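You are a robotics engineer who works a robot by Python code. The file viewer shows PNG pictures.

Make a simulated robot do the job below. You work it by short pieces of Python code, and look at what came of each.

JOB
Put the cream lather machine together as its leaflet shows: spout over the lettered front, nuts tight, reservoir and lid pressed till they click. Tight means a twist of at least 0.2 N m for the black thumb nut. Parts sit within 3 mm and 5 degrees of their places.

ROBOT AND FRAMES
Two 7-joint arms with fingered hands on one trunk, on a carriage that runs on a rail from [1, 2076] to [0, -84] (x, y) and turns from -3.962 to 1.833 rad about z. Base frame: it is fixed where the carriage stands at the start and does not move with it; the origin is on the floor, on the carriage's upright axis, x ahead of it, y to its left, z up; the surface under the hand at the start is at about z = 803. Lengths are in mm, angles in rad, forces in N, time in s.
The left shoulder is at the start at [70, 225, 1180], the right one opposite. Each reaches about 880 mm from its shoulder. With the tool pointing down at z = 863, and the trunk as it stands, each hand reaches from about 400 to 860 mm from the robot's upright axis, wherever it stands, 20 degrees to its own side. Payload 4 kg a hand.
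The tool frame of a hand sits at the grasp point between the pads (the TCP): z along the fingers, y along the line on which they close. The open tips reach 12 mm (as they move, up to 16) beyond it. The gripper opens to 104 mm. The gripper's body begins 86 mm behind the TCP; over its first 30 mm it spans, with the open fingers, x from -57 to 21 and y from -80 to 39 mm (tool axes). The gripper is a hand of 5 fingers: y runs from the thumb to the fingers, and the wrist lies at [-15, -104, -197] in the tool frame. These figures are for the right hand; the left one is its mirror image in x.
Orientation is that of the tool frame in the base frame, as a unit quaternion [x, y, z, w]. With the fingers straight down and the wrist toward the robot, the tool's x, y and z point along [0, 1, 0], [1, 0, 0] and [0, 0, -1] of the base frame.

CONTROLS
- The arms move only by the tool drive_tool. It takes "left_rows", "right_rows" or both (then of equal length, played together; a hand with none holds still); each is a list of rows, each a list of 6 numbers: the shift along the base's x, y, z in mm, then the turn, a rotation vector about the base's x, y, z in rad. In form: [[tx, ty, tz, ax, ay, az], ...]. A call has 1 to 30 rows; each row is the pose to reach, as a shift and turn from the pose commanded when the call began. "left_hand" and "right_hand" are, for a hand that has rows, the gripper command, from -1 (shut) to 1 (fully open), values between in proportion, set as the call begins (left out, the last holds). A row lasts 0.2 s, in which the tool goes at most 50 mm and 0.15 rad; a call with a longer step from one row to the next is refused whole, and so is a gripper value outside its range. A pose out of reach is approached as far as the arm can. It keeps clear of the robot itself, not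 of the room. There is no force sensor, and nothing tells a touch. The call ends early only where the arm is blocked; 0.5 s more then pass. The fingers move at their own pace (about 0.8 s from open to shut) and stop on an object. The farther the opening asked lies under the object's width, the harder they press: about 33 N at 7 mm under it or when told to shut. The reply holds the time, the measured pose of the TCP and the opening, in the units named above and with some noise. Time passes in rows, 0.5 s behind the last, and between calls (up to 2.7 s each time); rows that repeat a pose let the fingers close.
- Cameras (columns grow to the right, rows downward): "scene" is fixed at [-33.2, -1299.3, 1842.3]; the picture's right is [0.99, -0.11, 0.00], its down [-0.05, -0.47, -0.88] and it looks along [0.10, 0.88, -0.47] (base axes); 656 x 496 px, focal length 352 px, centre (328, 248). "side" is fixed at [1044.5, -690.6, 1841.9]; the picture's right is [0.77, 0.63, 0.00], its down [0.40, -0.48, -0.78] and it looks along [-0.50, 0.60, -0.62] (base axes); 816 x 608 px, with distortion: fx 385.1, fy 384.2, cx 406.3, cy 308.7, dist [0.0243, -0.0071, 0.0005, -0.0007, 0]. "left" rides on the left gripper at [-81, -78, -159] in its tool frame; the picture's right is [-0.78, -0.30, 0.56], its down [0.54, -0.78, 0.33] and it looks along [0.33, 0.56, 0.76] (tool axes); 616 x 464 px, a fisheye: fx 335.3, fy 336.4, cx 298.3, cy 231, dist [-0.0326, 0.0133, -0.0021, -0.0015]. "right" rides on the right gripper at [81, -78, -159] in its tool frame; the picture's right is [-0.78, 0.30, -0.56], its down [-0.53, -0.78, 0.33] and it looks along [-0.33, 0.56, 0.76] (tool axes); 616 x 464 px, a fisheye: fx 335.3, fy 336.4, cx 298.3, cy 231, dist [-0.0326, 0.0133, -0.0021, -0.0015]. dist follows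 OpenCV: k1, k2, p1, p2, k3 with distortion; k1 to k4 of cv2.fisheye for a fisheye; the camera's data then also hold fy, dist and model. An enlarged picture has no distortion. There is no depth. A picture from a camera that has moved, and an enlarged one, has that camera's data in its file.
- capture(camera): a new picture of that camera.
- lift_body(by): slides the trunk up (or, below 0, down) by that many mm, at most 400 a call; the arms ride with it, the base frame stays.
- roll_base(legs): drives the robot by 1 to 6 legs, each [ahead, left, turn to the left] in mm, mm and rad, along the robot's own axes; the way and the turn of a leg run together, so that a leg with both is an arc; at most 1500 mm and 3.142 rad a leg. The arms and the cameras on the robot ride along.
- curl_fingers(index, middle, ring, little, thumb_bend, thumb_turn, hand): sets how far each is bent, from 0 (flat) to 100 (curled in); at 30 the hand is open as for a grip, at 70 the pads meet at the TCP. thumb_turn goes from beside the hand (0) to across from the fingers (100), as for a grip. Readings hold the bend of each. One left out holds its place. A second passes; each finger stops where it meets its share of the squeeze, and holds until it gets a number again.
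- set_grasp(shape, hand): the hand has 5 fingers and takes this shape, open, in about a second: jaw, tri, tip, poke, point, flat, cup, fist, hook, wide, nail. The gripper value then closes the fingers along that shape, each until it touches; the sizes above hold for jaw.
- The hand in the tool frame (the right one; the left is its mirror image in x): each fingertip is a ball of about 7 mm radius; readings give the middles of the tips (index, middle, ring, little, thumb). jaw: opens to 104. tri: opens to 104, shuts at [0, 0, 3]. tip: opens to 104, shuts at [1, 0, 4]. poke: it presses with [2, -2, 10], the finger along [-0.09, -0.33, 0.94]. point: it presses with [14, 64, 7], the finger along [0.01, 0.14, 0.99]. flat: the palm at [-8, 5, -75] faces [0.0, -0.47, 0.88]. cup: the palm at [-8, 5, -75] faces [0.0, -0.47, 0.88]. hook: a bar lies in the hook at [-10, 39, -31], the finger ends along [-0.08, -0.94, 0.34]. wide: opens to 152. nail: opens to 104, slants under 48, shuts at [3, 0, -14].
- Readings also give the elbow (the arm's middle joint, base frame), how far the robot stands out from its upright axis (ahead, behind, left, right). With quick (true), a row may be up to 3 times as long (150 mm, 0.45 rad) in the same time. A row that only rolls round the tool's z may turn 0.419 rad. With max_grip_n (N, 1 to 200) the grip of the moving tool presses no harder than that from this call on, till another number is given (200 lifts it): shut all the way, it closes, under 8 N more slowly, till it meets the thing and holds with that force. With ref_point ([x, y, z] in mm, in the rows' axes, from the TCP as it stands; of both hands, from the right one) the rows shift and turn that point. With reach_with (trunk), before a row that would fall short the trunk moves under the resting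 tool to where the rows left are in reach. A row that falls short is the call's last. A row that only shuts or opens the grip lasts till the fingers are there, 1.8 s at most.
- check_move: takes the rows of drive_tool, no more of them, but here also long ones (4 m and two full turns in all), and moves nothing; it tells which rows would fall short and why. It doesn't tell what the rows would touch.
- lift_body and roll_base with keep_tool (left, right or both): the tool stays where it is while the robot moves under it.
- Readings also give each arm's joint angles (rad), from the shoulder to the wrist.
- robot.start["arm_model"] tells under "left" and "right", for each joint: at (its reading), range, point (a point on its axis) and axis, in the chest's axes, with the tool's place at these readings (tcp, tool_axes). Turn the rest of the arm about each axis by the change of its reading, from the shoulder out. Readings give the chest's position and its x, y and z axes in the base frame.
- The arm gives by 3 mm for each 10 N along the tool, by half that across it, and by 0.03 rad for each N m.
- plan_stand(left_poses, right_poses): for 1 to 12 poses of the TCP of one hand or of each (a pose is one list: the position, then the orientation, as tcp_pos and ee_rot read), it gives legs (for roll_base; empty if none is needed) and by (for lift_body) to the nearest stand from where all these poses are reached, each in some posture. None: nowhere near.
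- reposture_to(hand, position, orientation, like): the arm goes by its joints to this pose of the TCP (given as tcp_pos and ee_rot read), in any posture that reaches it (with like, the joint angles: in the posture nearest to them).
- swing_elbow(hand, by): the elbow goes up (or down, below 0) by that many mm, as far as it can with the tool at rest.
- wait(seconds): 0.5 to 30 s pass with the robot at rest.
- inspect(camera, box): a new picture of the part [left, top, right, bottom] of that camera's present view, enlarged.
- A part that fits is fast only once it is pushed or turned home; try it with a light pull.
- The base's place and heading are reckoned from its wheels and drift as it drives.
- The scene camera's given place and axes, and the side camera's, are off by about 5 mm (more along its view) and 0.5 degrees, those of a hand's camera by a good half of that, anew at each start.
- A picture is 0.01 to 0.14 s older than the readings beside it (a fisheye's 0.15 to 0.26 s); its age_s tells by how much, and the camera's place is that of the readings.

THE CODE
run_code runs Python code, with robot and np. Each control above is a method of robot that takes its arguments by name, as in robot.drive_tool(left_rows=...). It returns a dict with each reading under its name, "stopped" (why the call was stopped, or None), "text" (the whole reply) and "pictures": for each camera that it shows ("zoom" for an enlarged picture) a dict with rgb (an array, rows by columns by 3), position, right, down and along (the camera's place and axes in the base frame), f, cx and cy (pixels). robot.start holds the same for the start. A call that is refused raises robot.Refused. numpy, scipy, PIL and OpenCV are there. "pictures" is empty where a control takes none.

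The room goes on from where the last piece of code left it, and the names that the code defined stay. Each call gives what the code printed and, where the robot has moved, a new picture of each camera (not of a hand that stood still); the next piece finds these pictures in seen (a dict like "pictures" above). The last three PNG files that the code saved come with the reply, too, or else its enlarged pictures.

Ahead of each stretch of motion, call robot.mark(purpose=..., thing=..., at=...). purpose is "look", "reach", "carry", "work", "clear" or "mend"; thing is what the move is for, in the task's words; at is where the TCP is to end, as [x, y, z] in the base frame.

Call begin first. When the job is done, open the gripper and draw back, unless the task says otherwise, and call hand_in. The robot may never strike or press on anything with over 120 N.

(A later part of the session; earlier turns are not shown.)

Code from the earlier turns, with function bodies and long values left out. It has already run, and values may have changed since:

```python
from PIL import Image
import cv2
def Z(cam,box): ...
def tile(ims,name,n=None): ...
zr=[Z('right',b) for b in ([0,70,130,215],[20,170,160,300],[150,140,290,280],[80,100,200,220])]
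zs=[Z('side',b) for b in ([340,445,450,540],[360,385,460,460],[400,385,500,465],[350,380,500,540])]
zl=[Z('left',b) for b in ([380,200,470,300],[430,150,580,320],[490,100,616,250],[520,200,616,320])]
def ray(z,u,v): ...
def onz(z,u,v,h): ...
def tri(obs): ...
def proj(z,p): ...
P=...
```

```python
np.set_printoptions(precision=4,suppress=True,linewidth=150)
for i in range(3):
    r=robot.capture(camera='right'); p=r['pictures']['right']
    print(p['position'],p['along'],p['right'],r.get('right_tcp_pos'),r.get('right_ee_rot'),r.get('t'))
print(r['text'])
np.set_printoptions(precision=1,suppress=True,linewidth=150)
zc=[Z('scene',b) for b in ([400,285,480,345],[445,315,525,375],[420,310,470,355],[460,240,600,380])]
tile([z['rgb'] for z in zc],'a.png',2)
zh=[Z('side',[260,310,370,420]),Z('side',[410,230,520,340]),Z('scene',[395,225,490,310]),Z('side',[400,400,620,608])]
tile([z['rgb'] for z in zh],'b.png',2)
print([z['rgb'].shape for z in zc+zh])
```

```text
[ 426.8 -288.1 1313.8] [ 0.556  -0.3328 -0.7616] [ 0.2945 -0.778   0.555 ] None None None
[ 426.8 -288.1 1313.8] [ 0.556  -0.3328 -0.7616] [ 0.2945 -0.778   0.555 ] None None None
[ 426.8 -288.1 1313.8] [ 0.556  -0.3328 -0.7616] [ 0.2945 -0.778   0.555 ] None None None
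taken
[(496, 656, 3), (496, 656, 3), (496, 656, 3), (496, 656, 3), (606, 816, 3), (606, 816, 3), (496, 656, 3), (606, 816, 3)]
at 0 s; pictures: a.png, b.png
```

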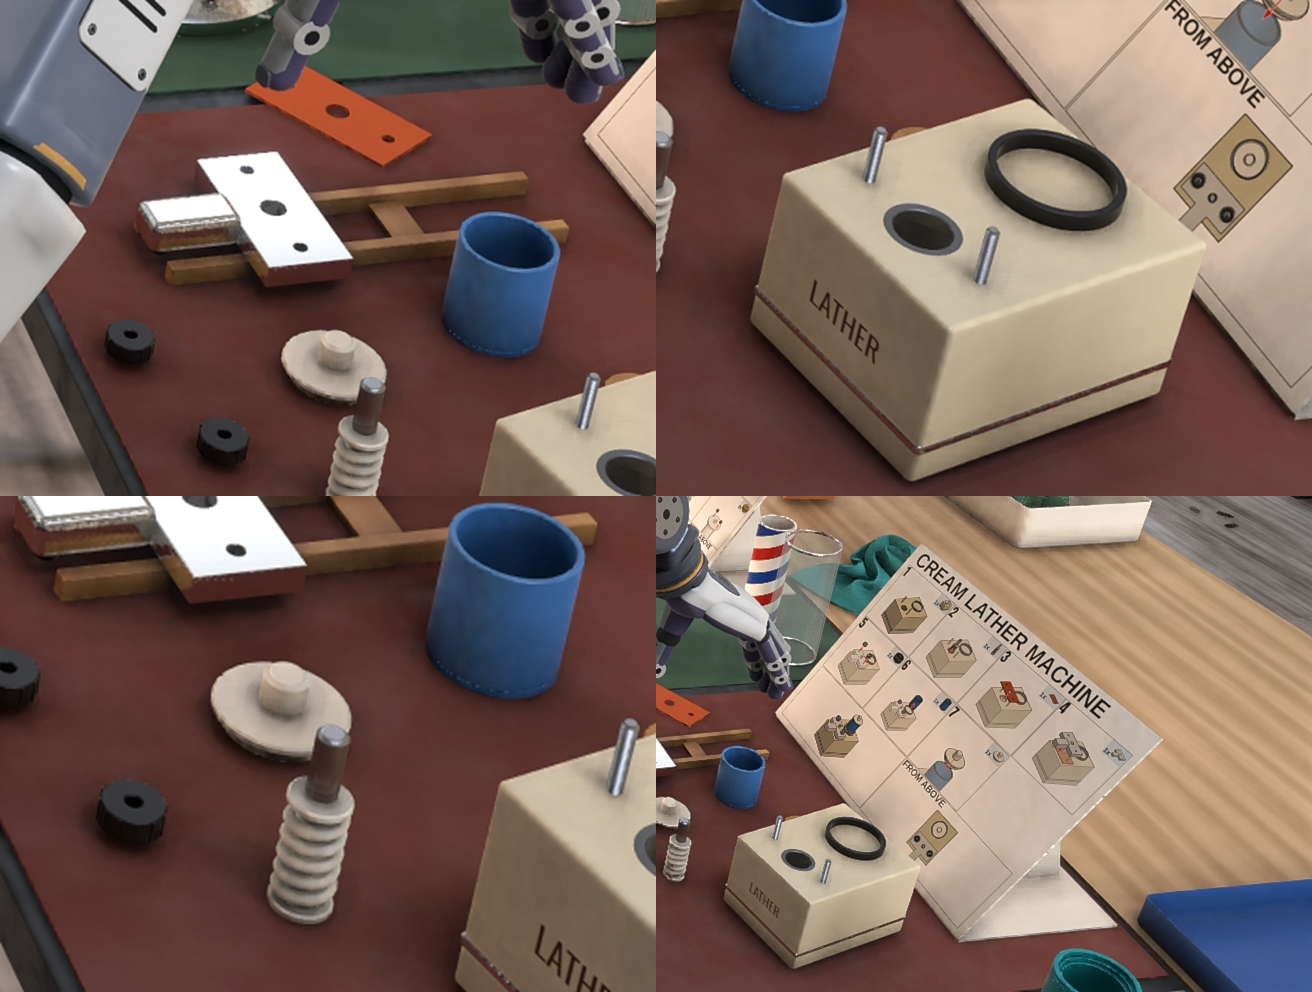

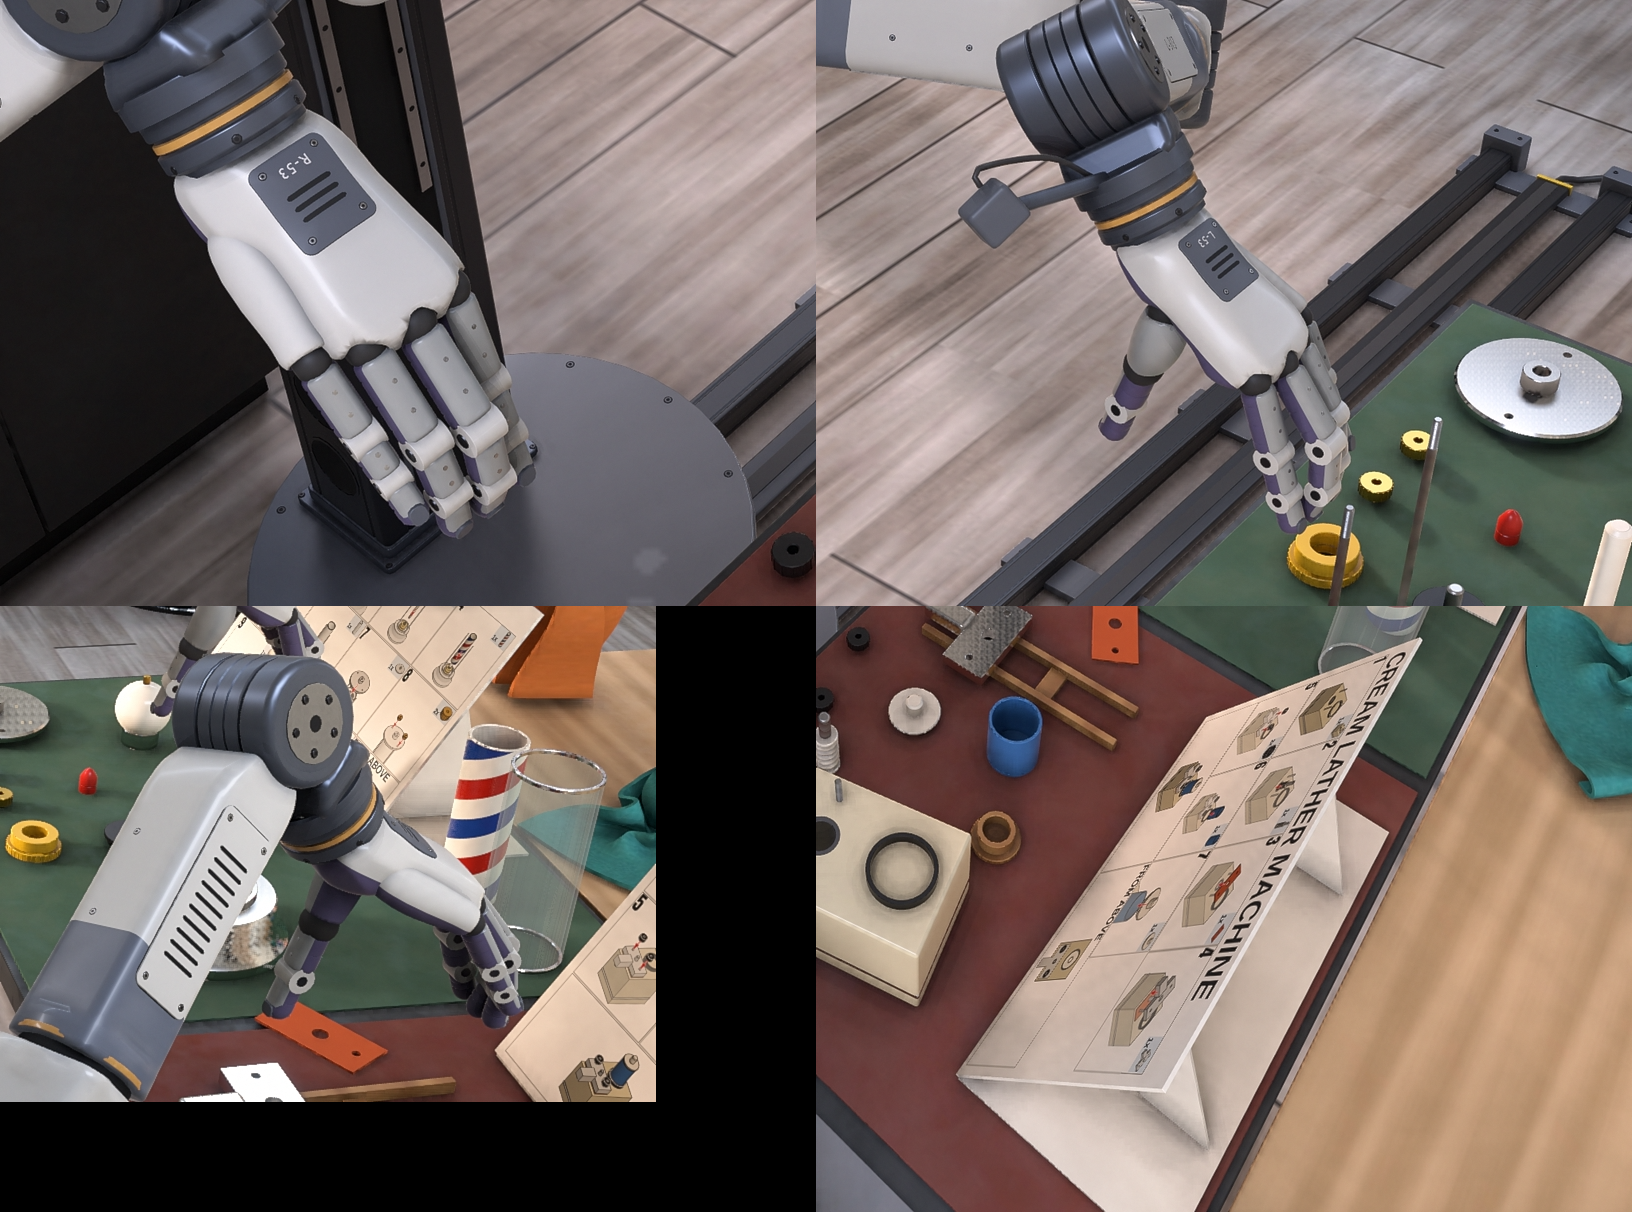

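```python
from scipy.optimize import least_squares
from scipy.spatial.transform import Rotation as Rot
for z in zr: z['cam']='right'; z['pid']='r0'
for z in zl: z['cam']='left'; z['pid']='l0'
for z in zs+[zh[0],zh[1],zh[3]]: z['cam']='side'; z['pid']=None
for z in zc+[zh[2]]: z['cam']='scene'; z['pid']=None
for k,v in robot.start['pictures'].items(): v['cam']=k; v['pid']={'right':'r0','left':'l0'}.get(k)
S0=robot.start['pictures']
add={'gas_c':(zc[0],338,111),'gas_h2':(zc[0],388,139),'gas_k3':(zc[0],384,162),'gas_k4':(zc[0],431,133),
'pl_c':(zc[0],274,208),'pl_h1':(zc[0],247,170),'pl_h2':(zc[0],301,247),'pl_k1':(zc[0],277,152),'pl_k2':(zc[0],198,159),'pl_k3':(zc[0],268,268),'pl_k4':(zc[0],352,260),
'nutA':(zc[0],131,334),'nutB':(zc[2],133,802-496),'lidtop':(zc[2],286,673-496),'augtop':(zc[2],334,735-496),'cuptop':(zc[2],516,542-496),
'stud1top':(zc[1],880-656,131),'stud2top':(zc[1],992-656,231),'stud1b':(zc[1],871-656,179),'stud2b':(zc[1],983-656,280),'bore':(zc[1],923-656,229),'ring':(zc[1],1057-656,173),
'b_k1':(zc[1],785-656,175),'b_k2':(zc[1],951-656,330),'b_k3':(zc[1],1205-656,242),'b_k4':(zc[1],1031-656,99)}
OBS={k:list(v) for k,v in P.items()}
for k,v in add.items(): OBS[k].append(v)
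OBS['lf_bl']=[(zr[0],479,181),(zh[3],1205-816,718-606),(zc[0],584,136),(S0['left'],405,168)]
OBS['lf_br']=[(zh[3],958-816,1076-606),(zc[3],959-656,938-496)]
OBS['lf_tr']=[(zh[3],1165-816,1089-606),(zc[3],1162-656,740-496),(S0['right'],366,64)]
OBS['lf_tl']=[(zh[3],1419-816,638-606),(zc[3],918-656,545-496),(S0['left'],288,19)]
OBS['holder']=[(zr[3],1089-616,968-616),(zs[0],646,197),(zl[2],224,837-616)]
CAMS=['scene','side','left','right']
DEL={c:np.zeros(6) for c in CAMS}; PD={}
def corr(z,DEL_=None,PD_=None):
    DEL_=DEL_ or DEL; PD_=PD if PD_ is None else PD_
    d=DEL_[z['cam']].copy()
    if z.get('pid') in PD_: d=d+PD_[z['pid']]
    R=np.array([z['right'],z['down'],z['along']]).T
    R2=R@Rot.from_rotvec(d[:3]).as_matrix()
    o=dict(z);o['position']=np.array(z['position'])+R@d[3:];o['right'],o['down'],o['along']=R2.T
    return o
ZPRI={'gas_k3':(806,1.0),'gas_k4':(806,1.0),'gas_c':(806,1.0)}
SAMEZ=[['gas_c','gas_h1','gas_h2','gas_k1','gas_k2','gas_k3','gas_k4'],['pl_c','pl_h1','pl_h2','pl_k1','pl_k2','pl_k3','pl_k4'],['bore','b_k1','b_k2','b_k3','b_k4','stud1b','stud2b'],['stud1top','stud2top'],['nutA','nutB']]
SIG={k:0.4 for k in OBS}
for k in OBS:
    if k.startswith('lf_'): SIG[k]=2.0
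    if k.startswith('b_k') or k in('stud1b','stud2b','augtop','lidtop'): SIG[k]=0.8
PT={}
def bundle(verbose=True):
    names=[k for k in OBS if len(OBS[k])>=2]
    pids=sorted({o[0]['pid'] for k in names for o in OBS[k] if o[0].get('pid')})
    rows=[]
    for i,k in enumerate(names):
        for o in OBS[k]:
            z=o[0]; R=np.array([z['right'],z['down'],z['along']]).T
            U,_,Vt=np.linalg.svd(R);Rn=U@Vt
            c,d=ray(z,o[1],o[2])
            rows.append((i,CAMS.index(z['cam']),pids.index(z['pid']) if z.get('pid') else -1,c,Rn,Rn.T@d,(o[3] if len(o)>3 else SIG.get(k,0.4))))
    I=np.array([r[0] for r in rows]);C=np.array([r[1] for r in rows]);Q=np.array([r[2] for r in rows])
    Oo=np.array([r[3] for r in rows]);RR=np.array([r[4] for r in rows]);DD=np.array([r[5] for r in rows]);SG=np.array([r[6] for r in rows])
    x0=np.concatenate([np.concatenate([DEL[c] for c in CAMS]),np.zeros(6*len(pids)),np.concatenate([PT[k] if k in PT else tri([(corr(o[0]),o[1],o[2]) for o in OBS[k]])[0] for k in names])])
    sc=np.array([[.007]*3+[4,4,7]]*2+[[.004]*3+[2.5,2.5,3.5]]*2).ravel()
    sp=np.array([.0015]*3+[.4]*3)
    def un(x): return x[:24].reshape(4,6),np.vstack([x[24:24+6*len(pids)].reshape(-1,6),np.zeros((1,6))]),x[24+6*len(pids):].reshape(-1,3)
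    def ob(x):
        D,Pd,X=un(x); d=D[C]+Pd[Q]
        o=Oo+np.einsum('nij,nj->ni',RR,d[:,3:]); v=np.einsum('nij,nj->ni',RR,Rot.from_rotvec(d[:,:3]).apply(DD))
        return np.cross(X[I]-o,v)
    def f(x):
        D,Pd,X=un(x)
        r=[(ob(x)/SG[:,None]).ravel(),x[:24]/sc,(Pd[:-1]/sp).ravel()]
        for k,(h,s) in ZPRI.items():
            if k in names: r.append([(X[names.index(k),2]-h)/s])
        for g in SAMEZ:
            zz=np.array([X[names.index(k),2] for k in g if k in names])
            if len(zz)>1: r.append((zz-zz.mean())/0.5)
        for k,(p,s) in XPRI.items():
            if k in names: r.append((X[names.index(k)]-p)/s)
        return np.concatenate(r)
    s=least_squares(f,x0,x_scale='jac')
    D,Pd,X=un(s.x); cov=np.linalg.pinv(s.jac.T@s.jac); sd=np.sqrt(np.diag(cov))
    for i,c in enumerate(CAMS): DEL[c]=D[i].copy()
    for i,p in enumerate(pids): PD[p]=Pd[i].copy()
    e=np.linalg.norm(ob(s.x),axis=1)
    for i,k in enumerate(names):
        PT[k]=X[i].copy()
        if verbose is True or (verbose and k in verbose): print(k,X[i],'sd',un(sd)[2][i],'res',e[I==i])
    for c in CAMS: print(c,DEL[c][:3]*1000,DEL[c][3:])
    print('cost',s.cost,'n',len(rows))
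XPRI={}
bundle()
```

```text
gas_c [706.5  57.2 805.8] sd [2.4 2.3 0.6] res [0.3 0.2 0.1 0.2]
gas_h1 [687.5  87.9 805.8] sd [2.4 2.4 0.7] res [0.  0.1 0.1]
gas_h2 [725.4  26.8 805.7] sd [2.4 2.3 0.7] res [0.5 0.2 0.3 0.3]
gas_k1 [701.4 112.8 805.5] sd [2.4 2.4 0.7] res [0.4 0.6 0.3]
gas_k2 [659.3  86.8 805.3] sd [2.4 2.4 0.7] res [0.6 0.4 0.1]
gas_k3 [711.9   2.2 806.4] sd [2.4 2.2 0.6] res [0.8 0.6 0.8 1. ]
gas_k4 [753.3  28.1 806.1] sd [2.4 2.3 0.6] res [0.4 0.  0.2 0.4]
pl_c [616.2 -57.9 829.1] sd [2.3 2.1 0.7] res [0.6 1.  0.6 0.3]
pl_h1 [614.8 -21.8 829. ] sd [2.3 2.2 0.7] res [0.3 0.4 0.5 0.4]
pl_h2 [617.5 -93.5 829. ] sd [2.2 2.1 0.7] res [0.2 0.3 0.2 0.3]
pl_k1 [638.5  -7.1 828.6] sd [2.3 2.2 0.7] res [0.2 0.1 0.1 0.2]
pl_k2 [589.5  -9.3 828.9] sd [2.3 2.2 0.7] res [0.  0.5 0.3 0.5]
pl_k3 [ 593.5 -108.2  828.4] sd [2.2 2.1 0.7] res [0.5 0.1 0.5 0.5]
pl_k4 [ 643.  -105.9  828.2] sd [2.2 2.1 0.7] res [0.5 0.6 0.3 0.9]
nutA [ 503.7 -142.   818.9] sd [2.2 2.1 0.9] res [0.3 0.2 0.  0.3]
nutB [ 524.8 -223.3  818.8] sd [2.2 2.  0.9] res [0.2 0.2 0. ]
lidtop [ 606.8 -171.2  829.9] sd [2.2 2.1 1. ] res [0.2 0.2 0.1 0.4]
augtop [ 575.1 -267.6  885.2] sd [2.2 2.  1.2] res [0.2 0.2 0.2]
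cuptop [ 709.5 -142.4  862.8] sd [2.2 2.1 0.7] res [0.9 0.4 0.5 0.3]
stud1top [ 650.3 -326.5  933.4] sd [2.1 1.9 0.9] res [0.3 0.2 0.4]
stud2top [ 668.2 -396.1  933.4] sd [2.1 2.  1. ] res [0.3 0.1 0.4]
stud1b [ 650.7 -326.7  903.5] sd [2.2 2.  1. ] res [0.5 0.2 0.7]
stud2b [ 668.9 -396.7  903.7] sd [2.2 2.  1. ] res [0.2 0.6 1. ]
bore [ 659.4 -361.4  903.5] sd [2.1 2.  0.9] res [0.1 0.1 0.1]
ring [ 734.8 -341.4  911.4] sd [2.2 2.  1. ] res [0.4 0.4 0.4]
b_k1 [ 612.8 -318.3  903.3] sd [2.1 2.  1. ] res [0.6 0.8 0.4]
b_k2 [ 640.1 -422.8  903.4] sd [2.2 2.  1. ] res [0.5 0.8 0.5]
b_k3 [ 785.5 -384.9  903.5] sd [2.3 2.1 1. ] res [0.4 0.1 0.4]
b_k4 [ 758.  -279.6  903.1] sd [2.3 2.1 1. ] res [0.9 0.6 0.9]
lf_bl [841.3  11.4 809.6] sd [2.9 2.7 2.1] res [1.2 0.2 0.8 1.2]
lf_br [ 843.8 -404.2  809.3] sd [2.9 2.9 3.3] res [0.3 0.3]
lf_tr [ 993.  -402.7 1066.6] sd [2.9 2.5 2.1] res [0.8 1.4 1.3]
lf_tl [ 989.    13.7 1065.3] sd [3.  2.7 2. ] res [2.  1.9 1.7]
holder [ 749.  -225.   821.6] sd [2.3 2.1 0.9] res [0.6 0.3 0.5]
scene [5.8 7.8 1.7] [ 0.7 -2.8 -6.8]
side [-0.3  1.4  2.5] [-3.5 -2.4  6.4]
left [-2.6 -6.7  1.2] [0.4 0.2 3.5]
right [-1.8 -2.3 -2.7] [-0.5 -0.   3.4]
cost 60.45473580763647 n 116
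at 0 s; pictures: none, as the robot has not moved
```

```python
CUR={k:dict(v) for k,v in S0.items()}   # latest full picture (pose) of each camera
SIZE={'scene':(656,496),'side':(816,608),'left':(616,464),'right':(616,464)}
def look(cam,p,half):
    full=corr(CUR[cam]); p=np.array(p,float)
    d=p-full['position']; d/=np.linalg.norm(d)
    a=np.cross(d,full['down']);a/=np.linalg.norm(a);b=np.cross(d,a)
    uv=np.array([proj(full,p+half*(np.cos(t)*a+np.sin(t)*b)) for t in np.linspace(0,6.28,13)])
    W,H=SIZE[cam]
    box=[max(0,np.floor(uv[:,0].min())),max(0,np.floor(uv[:,1].min())),min(W,np.ceil(uv[:,0].max())),min(H,np.ceil(uv[:,1].max()))]
    z=Z(cam,box); z['cam']=cam; z['pid']=CUR[cam].get('pid'); return z
def projN(z,X):
    q=X-z['position'];c=np.stack([q@z['right'],q@z['down'],q@z['along']],-1)
    x=c[...,0]/c[...,2];y=c[...,1]/c[...,2]
    if z.get('model')=='fisheye':
        r=np.hypot(c[...,0],c[...,1])+1e-9;t=np.arctan2(r,c[...,2]);k=z['dist']
        td=t*(1+k[0]*t**2+k[1]*t**4+k[2]*t**6+k[3]*t**8);x=c[...,0]/r*td;y=c[...,1]/r*td
    elif z.get('model')=='radial':
        k=z['dist'];r2=x*x+y*y;s=1+k[0]*r2+k[1]*r2*r2
        x,y=x*s+2*k[2]*x*y+k[3]*(r2+2*x*x),y*s+k[2]*(r2+2*y*y)+2*k[3]*x*y
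    return np.stack([z['cx']+z['f']*x,z['cy']+z.get('fy',z['f'])*y],-1)
def plane(z,c,e1,e2,half,N=600,grid=10,gam=1.0):
    # picture of the plane through c; right=e1, up=e2
    zc_=corr(z); s=(np.arange(N)-(N-1)/2)*2*half/N
    X=np.array(c,float)+s[None,:,None]*np.array(e1,float)-s[:,None,None]*np.array(e2,float)
    uv=projN(zc_,X).astype(np.float32)
    im=cv2.remap(z['rgb'],uv[...,0],uv[...,1],cv2.INTER_CUBIC)
    if gam!=1: im=(255*(im/255.)**gam).astype(np.uint8)
    im=np.ascontiguousarray(im)
    if grid:
        for i in np.arange(-int(half//grid),int(half//grid)+1):
            for j in np.arange(-int(half//grid),int(half//grid)+1):
                cv2.drawMarker(im,(int(round((N-1)/2+i*grid*N/2/half)),int(round((N-1)/2+j*grid*N/2/half))),(0,255,0) if (i or j) else (255,255,0),cv2.MARKER_CROSS,5 if (i or j) else 11,1)
    return im
def ortho(z,c,half,**k): return plane(z,c,[0,-1,0],[1,0,0],half,**k)   # up = +x, right = -y
def elev(z,c,half,**k):
    d=np.array(c,float)-corr(z)['position'];d[2]=0;d/=np.linalg.norm(d)
    return plane(z,c,[d[1],-d[0],0],[0,0,1],half,**k)
ims=[]
for k,h in (('nutB',20),('augtop',20),('lidtop',40),('cuptop',40),('ring',40),('bore',20)):
    ims.append(ortho(look('right',PT[k],h*1.3),PT[k],h,N=500,grid=5,gam=.6))
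tile(ims,'a.png',3)
ims=[]
for k,h,dz in (('nutB',25,0),('augtop',50,-40),('lidtop',40,0),('cuptop',50,-20),('stud1top',25,0),('pl_k3',50,0)):
    c=PT[k]+[0,0,dz];ims.append(elev(look('scene',c,h*1.3),c,h,N=500,grid=5,gam=.6))
tile(ims,'b.png',3)
```

```text
at 0 s; pictures: a.png, b.png
```

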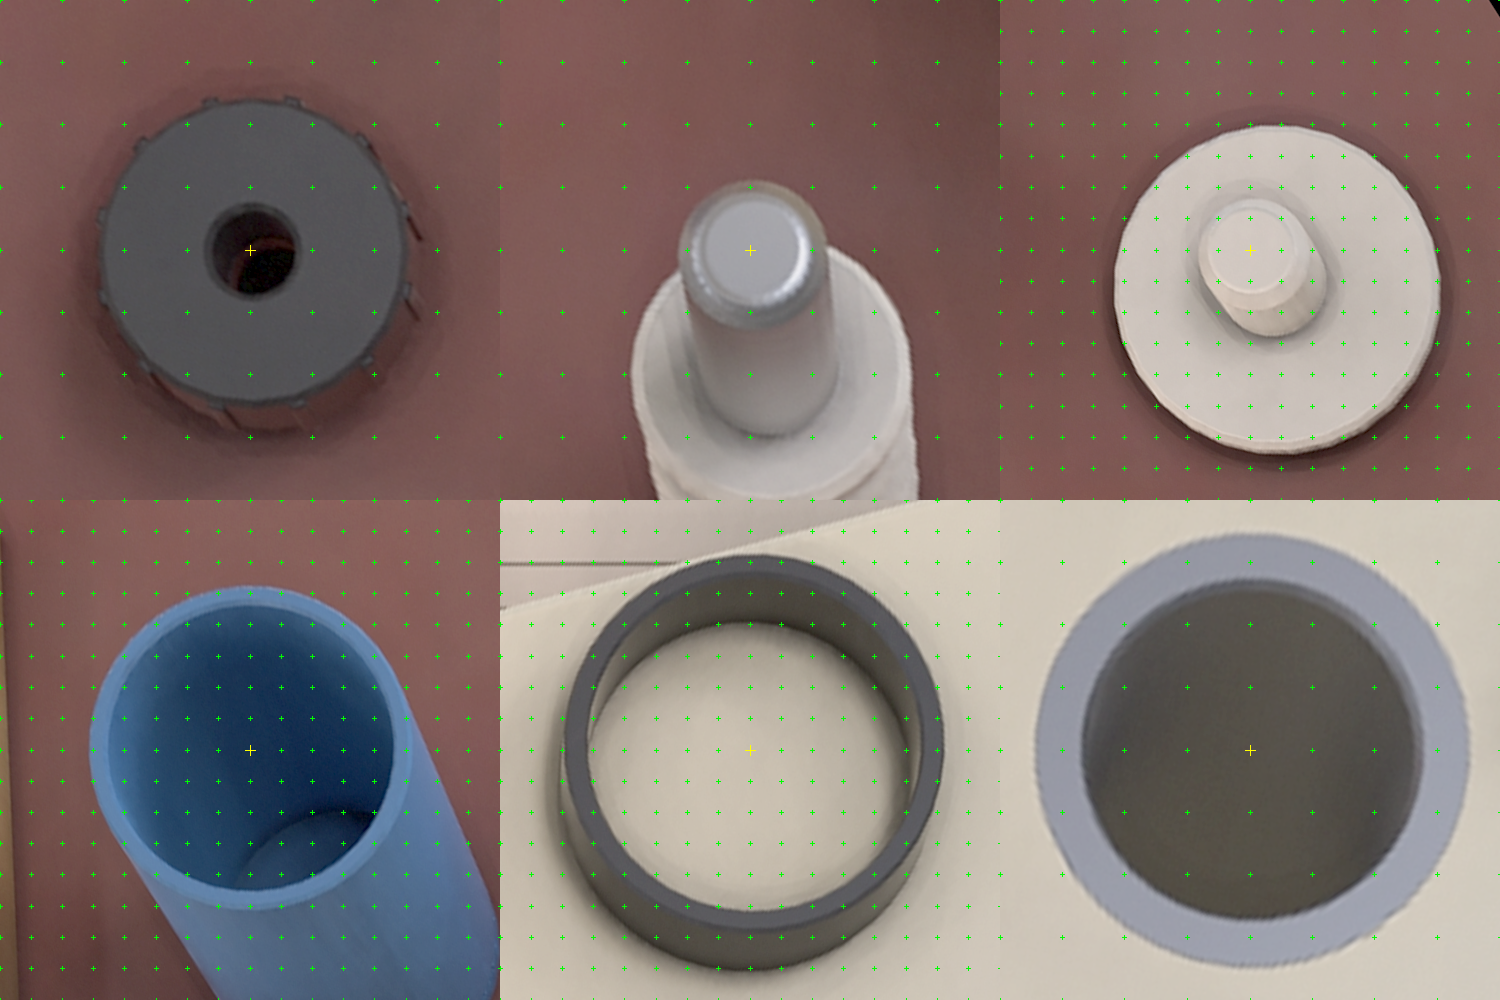

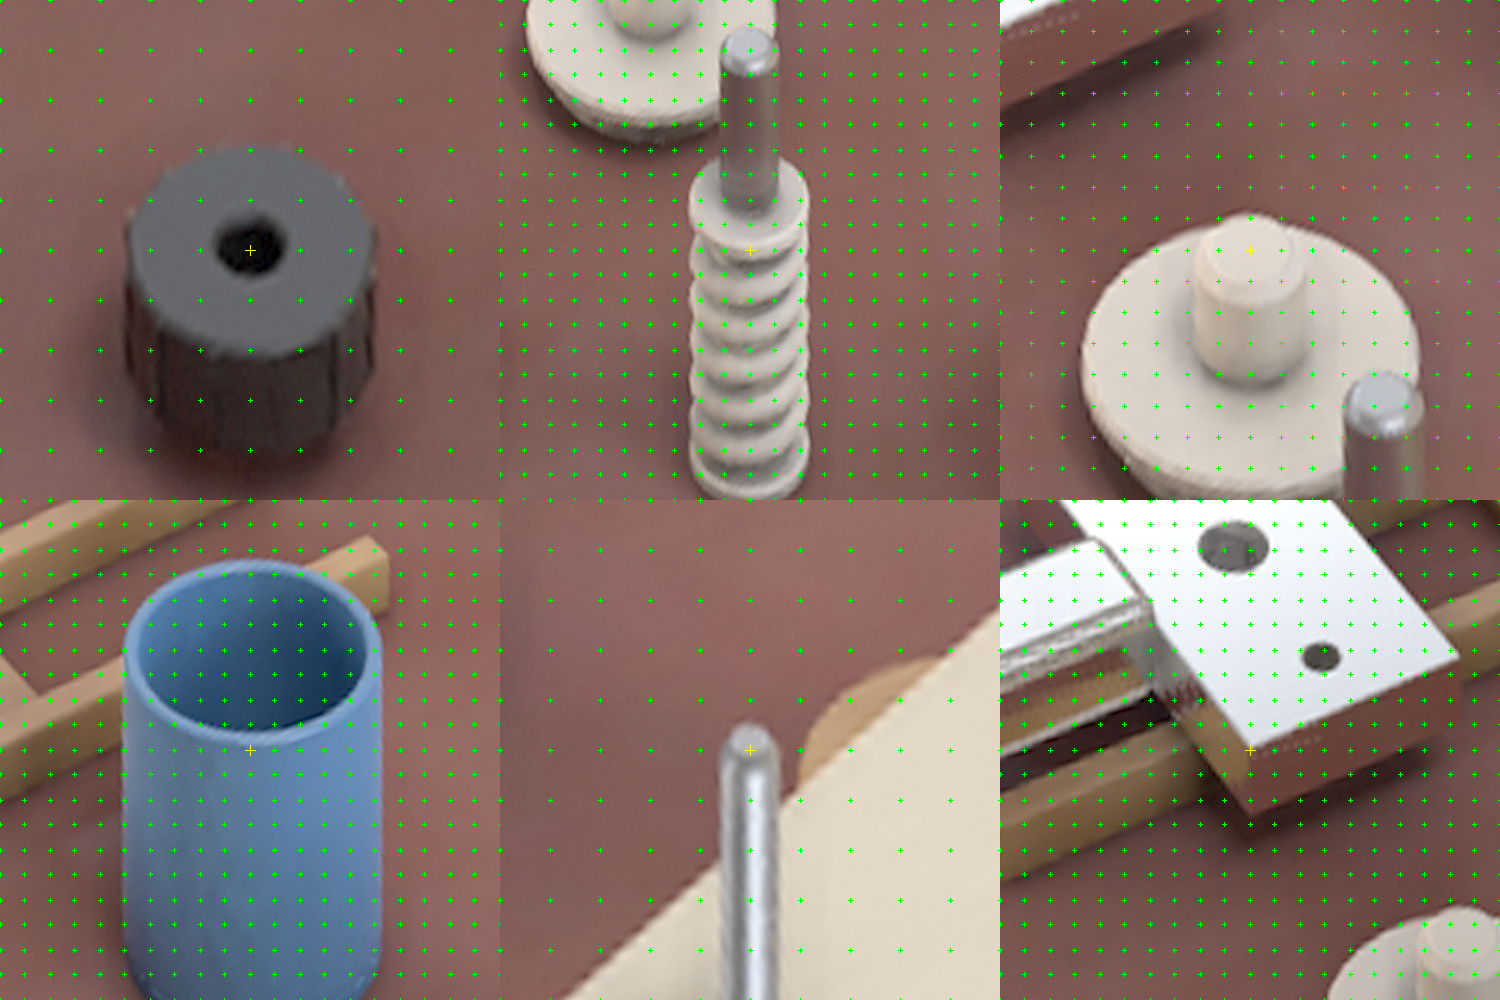

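```python
AM=robot.start['arm_model']
R0=np.array([[0,1,0],[1,0,0],[0,0,-1.]]).T
def Rz(a): return Rot.from_rotvec([0,0,np.radians(a)]).as_matrix()
def Ryaw(a): return Rz(a)@R0
def fk(h,q,chest=np.array([0.4,0.5,1180.5]),CR=np.eye(3)):
    m=AM[h];R=np.eye(3);t=np.zeros(3);pts=[];axs=[]
    for i in range(7):
        p=R@np.array(m['point'][i])+t;a=R@np.array(m['axis'][i]);a/=np.linalg.norm(a)
        pts.append(chest+CR@p);axs.append(CR@a)
        Ri=Rot.from_rotvec(a*(q[i]-m['at'][i])).as_matrix()
        t=Ri@(t-p)+p;R=Ri@R
    return chest+CR@(R@np.array(m['tcp'])+t),CR@R@np.array(m['tool_axes']).T,np.array(pts),np.array(axs)
def ik(h,p,R,q0,**k):
    lo,hi=np.array(AM[h]['range']).T;q=np.clip(np.array(q0,float),lo+.02,hi-.02)
    for it in range(150):
        pp,RR,pts,axs=fk(h,q,**k)
        e=np.concatenate([(p-pp)/300,Rot.from_matrix(R@RR.T).as_rotvec()])
        J=np.vstack([np.cross(axs,pp-pts).T/300,axs.T])
        Ji=J.T@np.linalg.inv(J@J.T+1e-3*np.eye(6))
        u=(q-(lo+hi)/2)/((hi-lo)/2)
        dq=Ji@e+(np.eye(7)-Ji@J)@(-0.15*u**5 if it<120 else 0*u)
        q=np.clip(q+dq*min(1,.3/(np.abs(dq).max()+1e-9)),lo+.02,hi-.02)
    pp,RR,pts,axs=fk(h,q,**k)
    return q,np.linalg.norm(p-pp),np.linalg.norm(Rot.from_matrix(R@RR.T).as_rotvec()),pts
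ST=dict(robot.start)
def relrow(h,p,R,base=None):
    p0,Rb=base if base else (np.array(ST[h+'_tcp_pos']),Rot.from_quat(ST[h+'_ee_rot']).as_matrix())
    return list(np.array(p,float)-p0)+list(Rot.from_matrix(R@Rb.T).as_rotvec())
def chk(h,poses):
    r=robot.check_move(**{h+'_rows':[relrow(h,p,Ryaw(y)) for p,y in poses]}); return r['text']
print(chk('right',[([575,-267,950],15),([575,-267,875],15),([659,-361,1000],15),([659,-361,925],15)]))
print(chk('right',[([706,57,1000],32),([706,57,810],32)]))
print(chk('right',[([616,-58,900],92),([616,-58,825],92),([616,-58,980],92),([659,-361,980],105),([659,-361,918],105)]))
for y in (-90,-60,-30): print(y,chk('right',[([659,-361,940],15),([659,-361,940],y)]))
for y in (120,150,175): print(y,chk('right',[([659,-361,940],15),([659,-361,940],90),([659,-361,940],y)]))
print(chk('right',[([504,-142,900],30),([504,-142,815],30)]))
```

```text
every row is in reach
right fingertips at the last pose, as now bent (base frame): [[714.0, -340.0, 923.0], [719.0, -356.0, 922.0], [724.0, -373.0, 926.0], [726.0, -388.0, 945.0], [603.0, -376.0, 924.0]]
every row is in reach
right fingertips at the last pose, as now bent (base frame): [[753.0, 93.0, 808.0], [762.0, 79.0, 807.0], [771.0, 65.0, 811.0], [778.0, 51.0, 830.0], [657.0, 26.0, 809.0]]
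right hand would fall short: row 1, 2, 3, 4, 5 (row 1: joint 7 at its end (1 is at the shoulder); short by 237.0 mm and 0.925 rad; no clear posture reaches the last pose from here; it does with the tool turned by [0.14, -0.506, 0.0] rad about the base axes; with reach_with the robot looks for a place from which the rows are in reach)
right fingertips at the last pose, as now bent (base frame): [[639.0, -306.0, 916.0], [655.0, -301.0, 915.0], [671.0, -297.0, 919.0], [686.0, -295.0, 938.0], [675.0, -418.0, 917.0]]
-90 every row is in reach
right fingertips at the last pose, as now bent (base frame): [[666.0, -419.0, 938.0], [649.0, -420.0, 937.0], [632.0, -420.0, 941.0], [617.0, -418.0, 960.0], [660.0, -302.0, 939.0]]
-60 every row is in reach
right fingertips at the last pose, as now bent (base frame): [[694.0, -408.0, 938.0], [680.0, -417.0, 937.0], [665.0, -426.0, 941.0], [651.0, -432.0, 960.0], [630.0, -310.0, 939.0]]
-30 every row is in reach
right fingertips at the last pose, as now bent (base frame): [[713.0, -385.0, 938.0], [705.0, -400.0, 937.0], [697.0, -415.0, 941.0], [687.0, -427.0, 960.0], [608.0, -331.0, 939.0]]
120 right hand would fall short: row 2, 3 (row 2: joint 7 at its end (1 is at the shoulder); short by 1.0 mm and 1.292 rad; no clear posture reaches the last pose from here; it does with the tool turned by [-0.454, -0.262, 0.0] rad about the base axes; with reach_with the robot looks for a place from which the rows are in reach)
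right fingertips at the last pose, as now bent (base frame): [[625.0, -314.0, 938.0], [640.0, -304.0, 937.0], [654.0, -296.0, 941.0], [668.0, -290.0, 960.0], [689.0, -412.0, 939.0]]
150 right hand would fall short: row 2, 3 (row 2: joint 7 at its end (1 is at the shoulder); short by 1.0 mm and 1.292 rad; no clear posture reaches the last pose from here; it does with the tool turned by [-0.262, -0.454, 0.0] rad about the base axes; with reach_with the robot looks for a place from which the rows are in reach)
right fingertips at the last pose, as now bent (base frame): [[606.0, -337.0, 938.0], [614.0, -322.0, 937.0], [622.0, -307.0, 941.0], [632.0, -295.0, 960.0], [711.0, -390.0, 939.0]]
175 right hand would fall short: row 2, 3 (row 2: joint 7 at its end (1 is at the shoulder); short by 1.0 mm and 1.292 rad; no clear posture reaches the last pose from here; it does with the tool turned by [-0.052, -0.524, 0.0] rad about the base axes; with reach_with the robot looks for a place from which the rows are in reach)
right fingertips at the last pose, as now bent (base frame): [[601.0, -362.0, 938.0], [602.0, -345.0, 937.0], [603.0, -328.0, 941.0], [607.0, -313.0, 960.0], [718.0, -366.0, 939.0]]
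every row is in reach
right fingertips at the last pose, as now bent (base frame): [[552.0, -108.0, 813.0], [561.0, -122.0, 812.0], [570.0, -137.0, 816.0], [575.0, -151.0, 835.0], [453.0, -171.0, 814.0]]
at 0 s; pictures: scene, side
```

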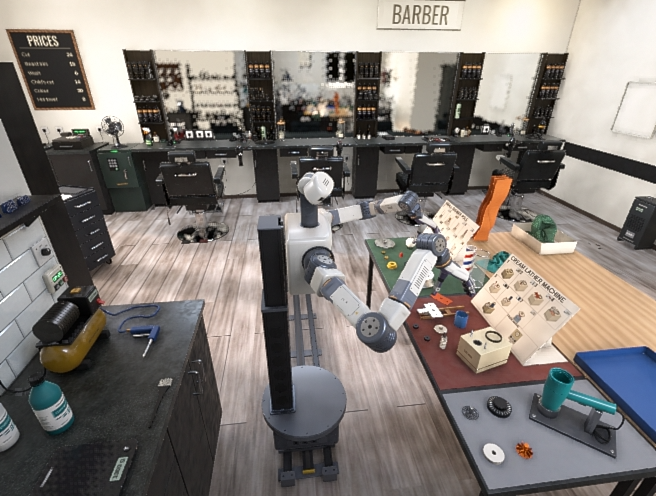

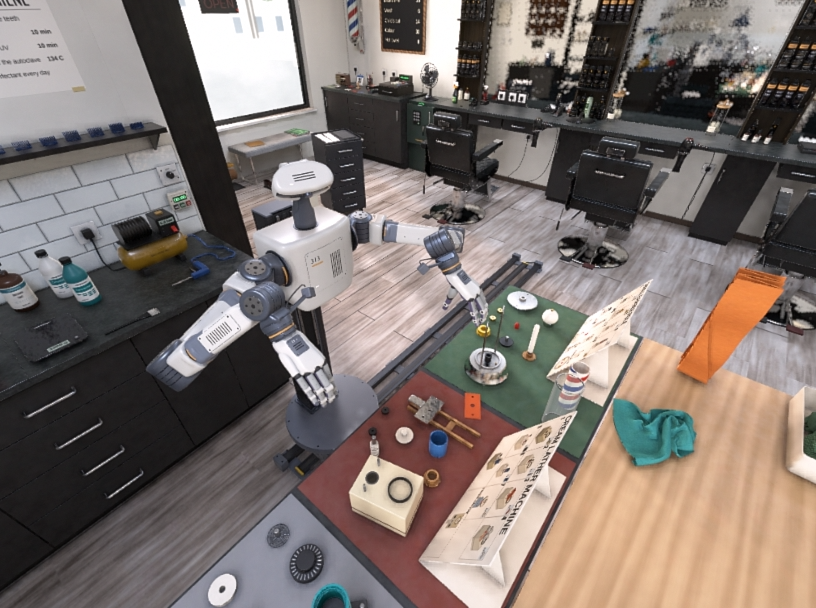

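```python
np.set_printoptions(precision=2,suppress=True,linewidth=170)
qR=np.array(ST['right_joint angles']);qL=np.array(ST['left_joint angles'])
qR2=qR.copy();qR2[4]+=np.pi;qR2[5]*=-1;qR2[6]+=np.pi
print(fk('right',qR)[0],fk('right',qR2)[0])
def sweep(h,p,q0,y0=0,show=False,**k):
    q,e,a,pts=ik(h,np.array(p,float),Ryaw(y0),q0,**k); out=[]
    if e>1 or a>.01: return 'unreach %.0f %.2f'%(e,a)
    for s in (-1,1):
        qq=q;y=y0
        while abs(y)<220:
            q2,e,a,pts=ik(h,np.array(p,float),Ryaw(y+10*s),qq,**k)
            if e>1 or a>.01 or np.abs(q2-qq).max()>.8: break
            y+=10*s;qq=q2
            if show and y%30==0: print('  ',y,qq,pts[3].round(0))
        out.append(y)
    return out
for nm,p in (('bore',[659,-361,925]),('stud1',[650,-326,930]),('stud2',[668,-396,930]),('gasket',[706,57,815]),('plate',[616,-58,825]),('nutA',[504,-142,815]),('nutB',[525,-223,815]),('cup',[710,-142,850]),('ring',[735,-341,960])):
    print(nm,'now',sweep('right',p,qR,show=nm=='bore'),'flipped',sweep('right',p,qR2,show=nm=='bore'),'left',sweep('left',p,qL,y0=-40))
```

```text
[ 505.31 -367.42 1154.97] [ 505.38 -367.48 1154.96]
   -30 [ 1.55  0.93 -1.72  1.53 -2.21  1.18 -1.83] [ 290. -485. 1174.]
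   -60 [ 1.64  0.76 -1.86  1.41 -2.13  1.45 -1.35] [ 330. -445. 1193.]
   -90 [ 1.67  0.57 -1.96  1.14 -1.9   1.65 -1.  ] [ 365. -394. 1202.]
   -120 [ 1.61  0.38 -1.97  0.72 -1.69  1.83 -0.76] [ 392. -335. 1186.]
   -30 [ 1.26  0.92 -1.29  1.53  0.79 -1.32  1.18] [ 284. -483. 1118.]
   -60 [ 1.45  0.78 -1.56  1.41  0.86 -1.57  1.71] [ 324. -449. 1150.]
   -90 [ 1.57  0.6  -1.76  1.14  1.1  -1.73  2.11] [ 362. -400. 1176.]
   -120 [ 1.57  0.4  -1.83  0.72  1.32 -1.87  2.37] [ 391. -339. 1174.]
   30 [ 1.07  0.94 -0.94  1.31  1.41 -1.08 -0.3 ] [ 264. -489. 1088.]
   60 [ 1.14  0.8  -0.89  0.99  1.67 -1.35 -1.02] [ 301. -458. 1089.]
   90 [ 1.35  0.57 -1.02  0.45  1.74 -1.69 -1.7 ] [ 362. -392. 1127.]
bore now [-130, 10] flipped [-130, 90] left unreach 296 0.38
stud1 now [-140, 20] flipped [-130, 110] left unreach 263 0.24
stud2 now [-130, 10] flipped [-130, 80] left unreach 337 0.42
gasket now [-30, 30] flipped [-30, 70] left [-80, 60]
plate now [-120, 40] flipped [-120, 130] left [-120, 70]
nutA now [-220, 50] flipped [-90, 220] left [-150, 50]
nutB now [-220, 40] flipped [-110, 210] left [-110, 10]
cup now [-80, 30] flipped [-80, 80] left [-50, 0]
ring now [-90, 10] flipped [-90, 60] left unreach 267 0.33
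at 0 s; pictures: none, as the robot has not moved
```

```python
NP=[0]
CMD={h:(np.array(ST[h+'_tcp_pos']).round(0),Ryaw(0)) for h in('left','right')}
CMD['right']=(np.array([505.2,-367.7,1154.4]),Ryaw(0));CMD['left']=(np.array([604.,103.,1109.3]),Ryaw(0))
def yawof(R): 
    return np.degrees(np.arctan2(R[1,1],R[0,1]))
def upd(r,h='right',pr=True):
    for k,v in r.items():
        if k not in('pictures',): ST[k]=v
    NP[0]+=1
    for c,v in r.get('pictures',{}).items():
        if c in CAMS: v['cam']=c; v['pid']=(c[0]+str(NP[0])) if c in('left','right') else None; CUR[c]=v
    if pr:
        R=Rot.from_quat(ST[h+'_ee_rot']).as_matrix()
        print('t',ST['t'],'stopped',r.get('stopped'),'tcp',ST[h+'_tcp_pos'],'yaw %.1f'%yawof(R),'z',R[:,2].round(3).tolist(),'open',ST[h+'_opening'],ST[h+'_shape'])
        print(' tips',ST[h+'_fingertips'],'bend',ST[h+'_bend']);print(' q',ST[h+'_joint angles'],'elbow',ST[h+'_elbow'],'chest',ST['chest position'])
    return r
def fresh(c):
    v=robot.capture(camera=c)['pictures'][c]; v['cam']=c
    same=np.allclose(v['position'],CUR[c]['position']) and np.allclose(v['along'],CUR[c]['along'])
    if c in('left','right'):
        if same: v['pid']=CUR[c]['pid']
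        else: NP[0]+=1; v['pid']=c[0]+str(NP[0])
    else: v['pid']=None
    CUR[c]=v; return v
tgt=np.array([575.,-268,1050])
q,e,a,pts=ik('right',tgt,Ryaw(15),qR2);print(q,e,a,pts[3])
robot.mark(purpose='reach',thing='auger',at=[575,-268,876])
r=upd(robot.set_grasp(shape='tri',hand='right'))
try:
    r=upd(robot.reposture_to(hand='right',position=tgt.tolist(),orientation=Rot.from_matrix(Ryaw(15)).as_quat().tolist(),like=q.tolist()))
    CMD['right']=(tgt,Ryaw(15))
    print(r['text'])
except robot.Refused as ex: print('refused',ex)
```

```text
[ 1.42  1.08 -1.18  1.88  1.26 -1.28  0.53] 1.1368683772161603e-13 9.578480778088686e-16 [ 247.1  -515.11 1162.11]
t 0.9 stopped None tcp [504.5, -368.0, 1153.7] yaw 0.0 z [0.0, 0.003, -1.0] open 102.4 tri
 tips [[8.2, 58.0, 2.7], [-8.9, 59.1, 3.8], [-25.2, -7.4, -49.7], [-36.5, -9.9, -54.9], [0.3, -58.8, 0.9]] bend [31.0, 30.0, 92.0, 92.0, 30.0, 97.0]
 q [1.246, 1.199, -0.6, 1.948, -1.845, 1.712, -2.573] elbow [202.1, -540.9, 1158.2] chest [0.4, 0.5, 1180.5]
t 6.3 stopped None tcp [575.5, -267.6, 1050.3] yaw 15.2 z [0.003, 0.0, -1.0] open 102.4 tri
 tips [[8.2, 58.0, 2.7], [-8.9, 59.1, 3.8], [-25.0, -7.1, -55.0], [-37.1, -8.3, -61.4], [-0.3, -59.8, 1.9]] bend [31.0, 30.0, 95.0, 96.0, 30.0, 97.0]
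 q [1.445, 1.077, -1.199, 1.88, 1.269, -1.276, 0.536] elbow [248.7, -513.5, 1160.8] chest [1.4, -0.4, 1178.2]
t: 6.3
left_tcp_pos: [604.3, 102.4, 1108.9]
left_ee_rot: [0.707, 0.707, 0.0, -0.002]
left_opening: 103.7
left_shape: jaw
left_bend: [30.0, 30.0, 30.0, 30.0, 30.0, 97.0]
left_fingertips: [[-6.4, 57.8, 3.2], [11.5, 59.2, 3.9], [28.0, 60.1, 0.2], [42.3, 57.4, -19.3], [0.5, -58.7, 2.7]]
left_joint angles: [1.508, 0.52, -1.094, 1.721, 0.983, -1.716, 1.009]
left_elbow: [376.4, 375.7, 1168.4]
right_tcp_pos: [575.5, -267.6, 1050.3]
right_ee_rot: [0.607, 0.794, 0.001, 0.001]
right_opening: 102.4
right_shape: tri
right_bend: [31.0, 30.0, 95.0, 96.0, 30.0, 97.0]
right_fingertips: [[8.2, 58.0, 2.7], [-8.9, 59.1, 3.8], [-25.0, -7.1, -55.0], [-37.1, -8.3, -61.4], [-0.3, -59.8, 1.9]]
right_joint angles: [1.445, 1.077, -1.199, 1.88, 1.269, -1.276, 0.536]
right_elbow: [248.7, -513.5, 1160.8]
trunk travel left (down, up): [-675.0, 265.0]
robot x, y, heading: [-3.2, 1.6, -0.005]
stands out: [680.0, 228.0, 2296.0, 590.0]
chest position: [1.4, -0.4, 1178.2]
chest axes: [[1.0, 0.0, -0.0001], [0.0, 1.0, -0.0001], [0.0001, 0.0001, 1.0]]
at 6 s; pictures: scene, right, side
```

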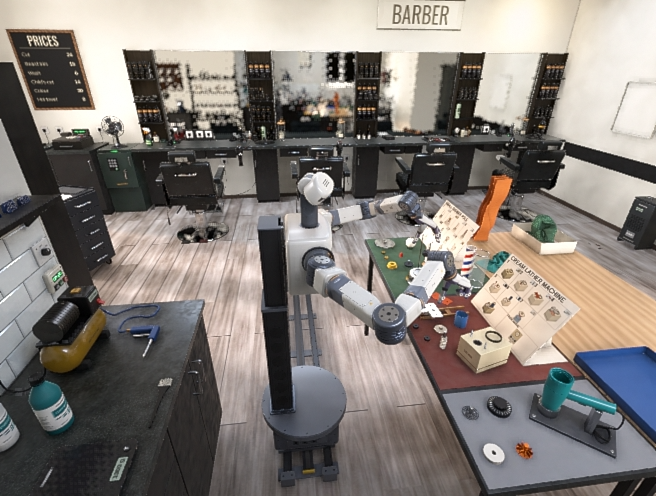

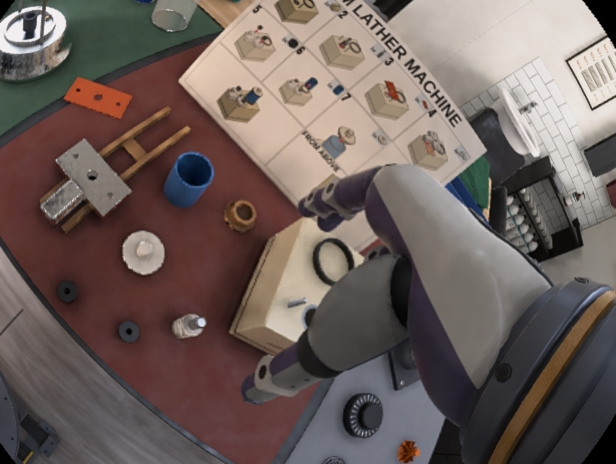

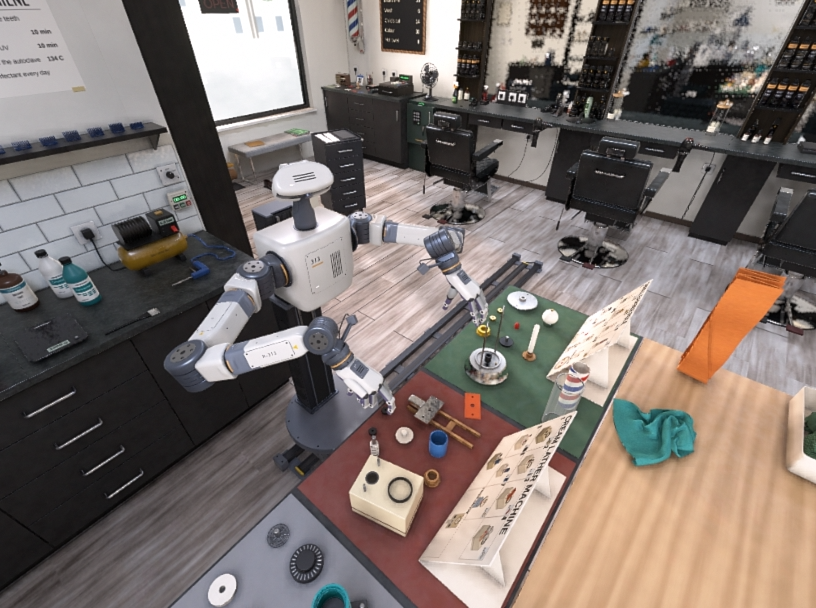

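```python
from scipy.ndimage import gaussian_filter, map_coordinates
RAD={'gas_c':7,'gas_h1':3.6,'gas_h2':3.6,'pl_c':7,'pl_h1':3.8,'pl_h2':3.8,'nutA':12,'nutB':12,'lidtop':7,'augtop':4.1,'cuptop':23,'ring':26.7,'bore':17.3,'stud1top':2.0,'stud2top':2.0,'holder':12}
def circ(z,c,r,search=4,dr=0.6,arc=None,N=400):
    half=r+search+3
    im=ortho(z,c,half,N=N,grid=0,gam=.6); s=N/2/half
    g=im.astype(float); sg=max(1,0.15*s)
    gx=np.stack([gaussian_filter(g[...,k],sg,order=(0,1)) for k in range(3)],-1);gy=np.stack([gaussian_filter(g[...,k],sg,order=(1,0)) for k in range(3)],-1)
    t=np.linspace(0,2*np.pi,72,endpoint=False) if arc is None else np.radians(np.linspace(arc[0],arc[1],60))
    def score(u,v,rr):
        X=(N-1)/2+(u[...,None]+rr*np.cos(t))*s;Y=(N-1)/2+(v[...,None]+rr*np.sin(t))*s
        tot=0
        for k in range(3):
            tot=tot+(map_coordinates(gx[...,k],[Y,X],order=1)*np.cos(t)+map_coordinates(gy[...,k],[Y,X],order=1)*np.sin(t))**2
        return (tot**.25).mean(-1)
    best=(0,0,0,r)
    for step,rng,rs in ((.25,search,r+np.linspace(-dr,dr,5)),(.05,.35,None)):
        u0,v0,r0=best[1:]
        U,V=np.meshgrid(u0+np.arange(-rng,rng+1e-6,step),v0+np.arange(-rng,rng+1e-6,step))
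        for rr in (rs if rs is not None else r0+np.linspace(-.2,.2,5)):
            S=score(U,V,rr);i=np.unravel_index(S.argmax(),S.shape)
            if S[i]>best[0]: best=(S[i],U[i],V[i],rr)
    _,u,v,rr=best
    for tt in t[::2]: cv2.circle(im,(int(round((N-1)/2+(u+rr*np.cos(tt))*s)),int(round((N-1)/2+(v+rr*np.sin(tt))*s))),1,(0,255,0),-1)
    cv2.drawMarker(im,(N//2,N//2),(255,255,0),cv2.MARKER_CROSS,11,1)
    return np.array(c,float)+[-v,-u,0],rr,im
CAND={}
def meas(cam,names,fn='a.png',search=4,n=5):
    ims=[]
    for k in names:
        try:
            z=look(cam,PT[k],RAD[k]+search+6); p,rr,im=circ(z,PT[k],RAD[k],search,N=300)
        except Exception as ex: print(k,'fail',ex); continue
        uv=proj(corr(z),p); CAND[(cam,k)]=(z,uv[0],uv[1],0.25 if cam in('left','right') else 0.35)
        cv2.putText(im,k,(3,15),0,.55,(255,255,0),1); ims.append(im); print(k,(p-PT[k])[:2],'r %.2f'%rr,end='; ')
    print(); tile(ims,fn,min(n,len(ims)))
def accept(cam,names,replace=False):
    for k in names:
        c=CAND[(cam,k)]
        if replace: OBS[k]=[o for o in OBS.get(k,[]) if not(o[0]['cam']==cam and o[0].get('pid')==c[0].get('pid'))]
        OBS.setdefault(k,[]).append(c)
fresh('right')
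meas('right',['gas_c','gas_h1','gas_h2','pl_c','pl_h1','pl_h2','nutA','nutB','lidtop','augtop','cuptop','ring','stud1top','holder'])
meas('side',list(RAD),'b.png',search=2,n=6)
meas('scene',list(RAD),'c.png',search=2,n=6)
```

```text
gas_c [-3.5  1.8] r 7.10; gas_h1 [-3.3   1.75] r 3.70; gas_h2 [-3.5   1.65] r 3.70; pl_c [-3.5  1.8] r 7.10; pl_h1 [-3.5  1.8] r 3.90; pl_h2 [-3.2  1.7] r 3.90; nutA [-3.95  1.45] r 11.90; nutB [-3.55  0.9 ] r 11.90; lidtop [-3.1   1.15] r 7.00; augtop [-2.8   0.35] r 4.00; cuptop [-2.55  1.45] r 22.80; ring [-1.35  0.05] r 26.60; stud1top [-1.5   0.25] r 2.00; holder [-1.75  1.1 ] r 12.80; 
gas_c [0.   0.25] r 7.20; gas_h1 [ 0.7 -0.8] r 3.00; gas_h2 [-0.1   0.25] r 3.80; pl_c [-0.2  0. ] r 7.10; pl_h1 [-0.2  -0.15] r 4.40; pl_h2 [ 0.  -0.1] r 3.80; nutA [-0.05 -0.3 ] r 12.50; nutB [ 0.05 -0.25] r 12.40; lidtop [-0.3 -0.1] r 6.90; augtop [-1.3  0.6] r 4.60; cuptop [ 0.4 -0.1] r 22.80; ring [-1.05  0.15] r 26.50; bore [-0.25 -0.05] r 17.30; stud1top [-0.2  -0.25] r 2.80; stud2top [-0.6 -0.3] r 2.40; holder [0.2 0.5] r 12.80; 
gas_c [ 2.15 -0.1 ] r 6.20; gas_h1 [ 0.05 -0.65] r 3.60; gas_h2 [-0.2  -0.35] r 3.70; pl_c [-0.25 -0.1 ] r 7.40; pl_h1 [-0.25 -0.25] r 4.00; pl_h2 [ 0.05 -0.15] r 3.90; nutA [0.05 0.2 ] r 11.90; nutB [-0.1  -0.15] r 12.40; lidtop [0.  0.7] r 6.80; augtop [ 0.95 -1.4 ] r 4.50; cuptop [ 0.3 -0.4] r 22.70; ring [0.85 1.05] r 26.50; bore [-0.05  0.  ] r 17.30; stud1top [0.75 1.15] r 2.00; stud2top [0.3 0.1] r 2.80; holder [-1.8  1.4] r 11.90;
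at 6 s; pictures: a.png, b.png, c.png
```

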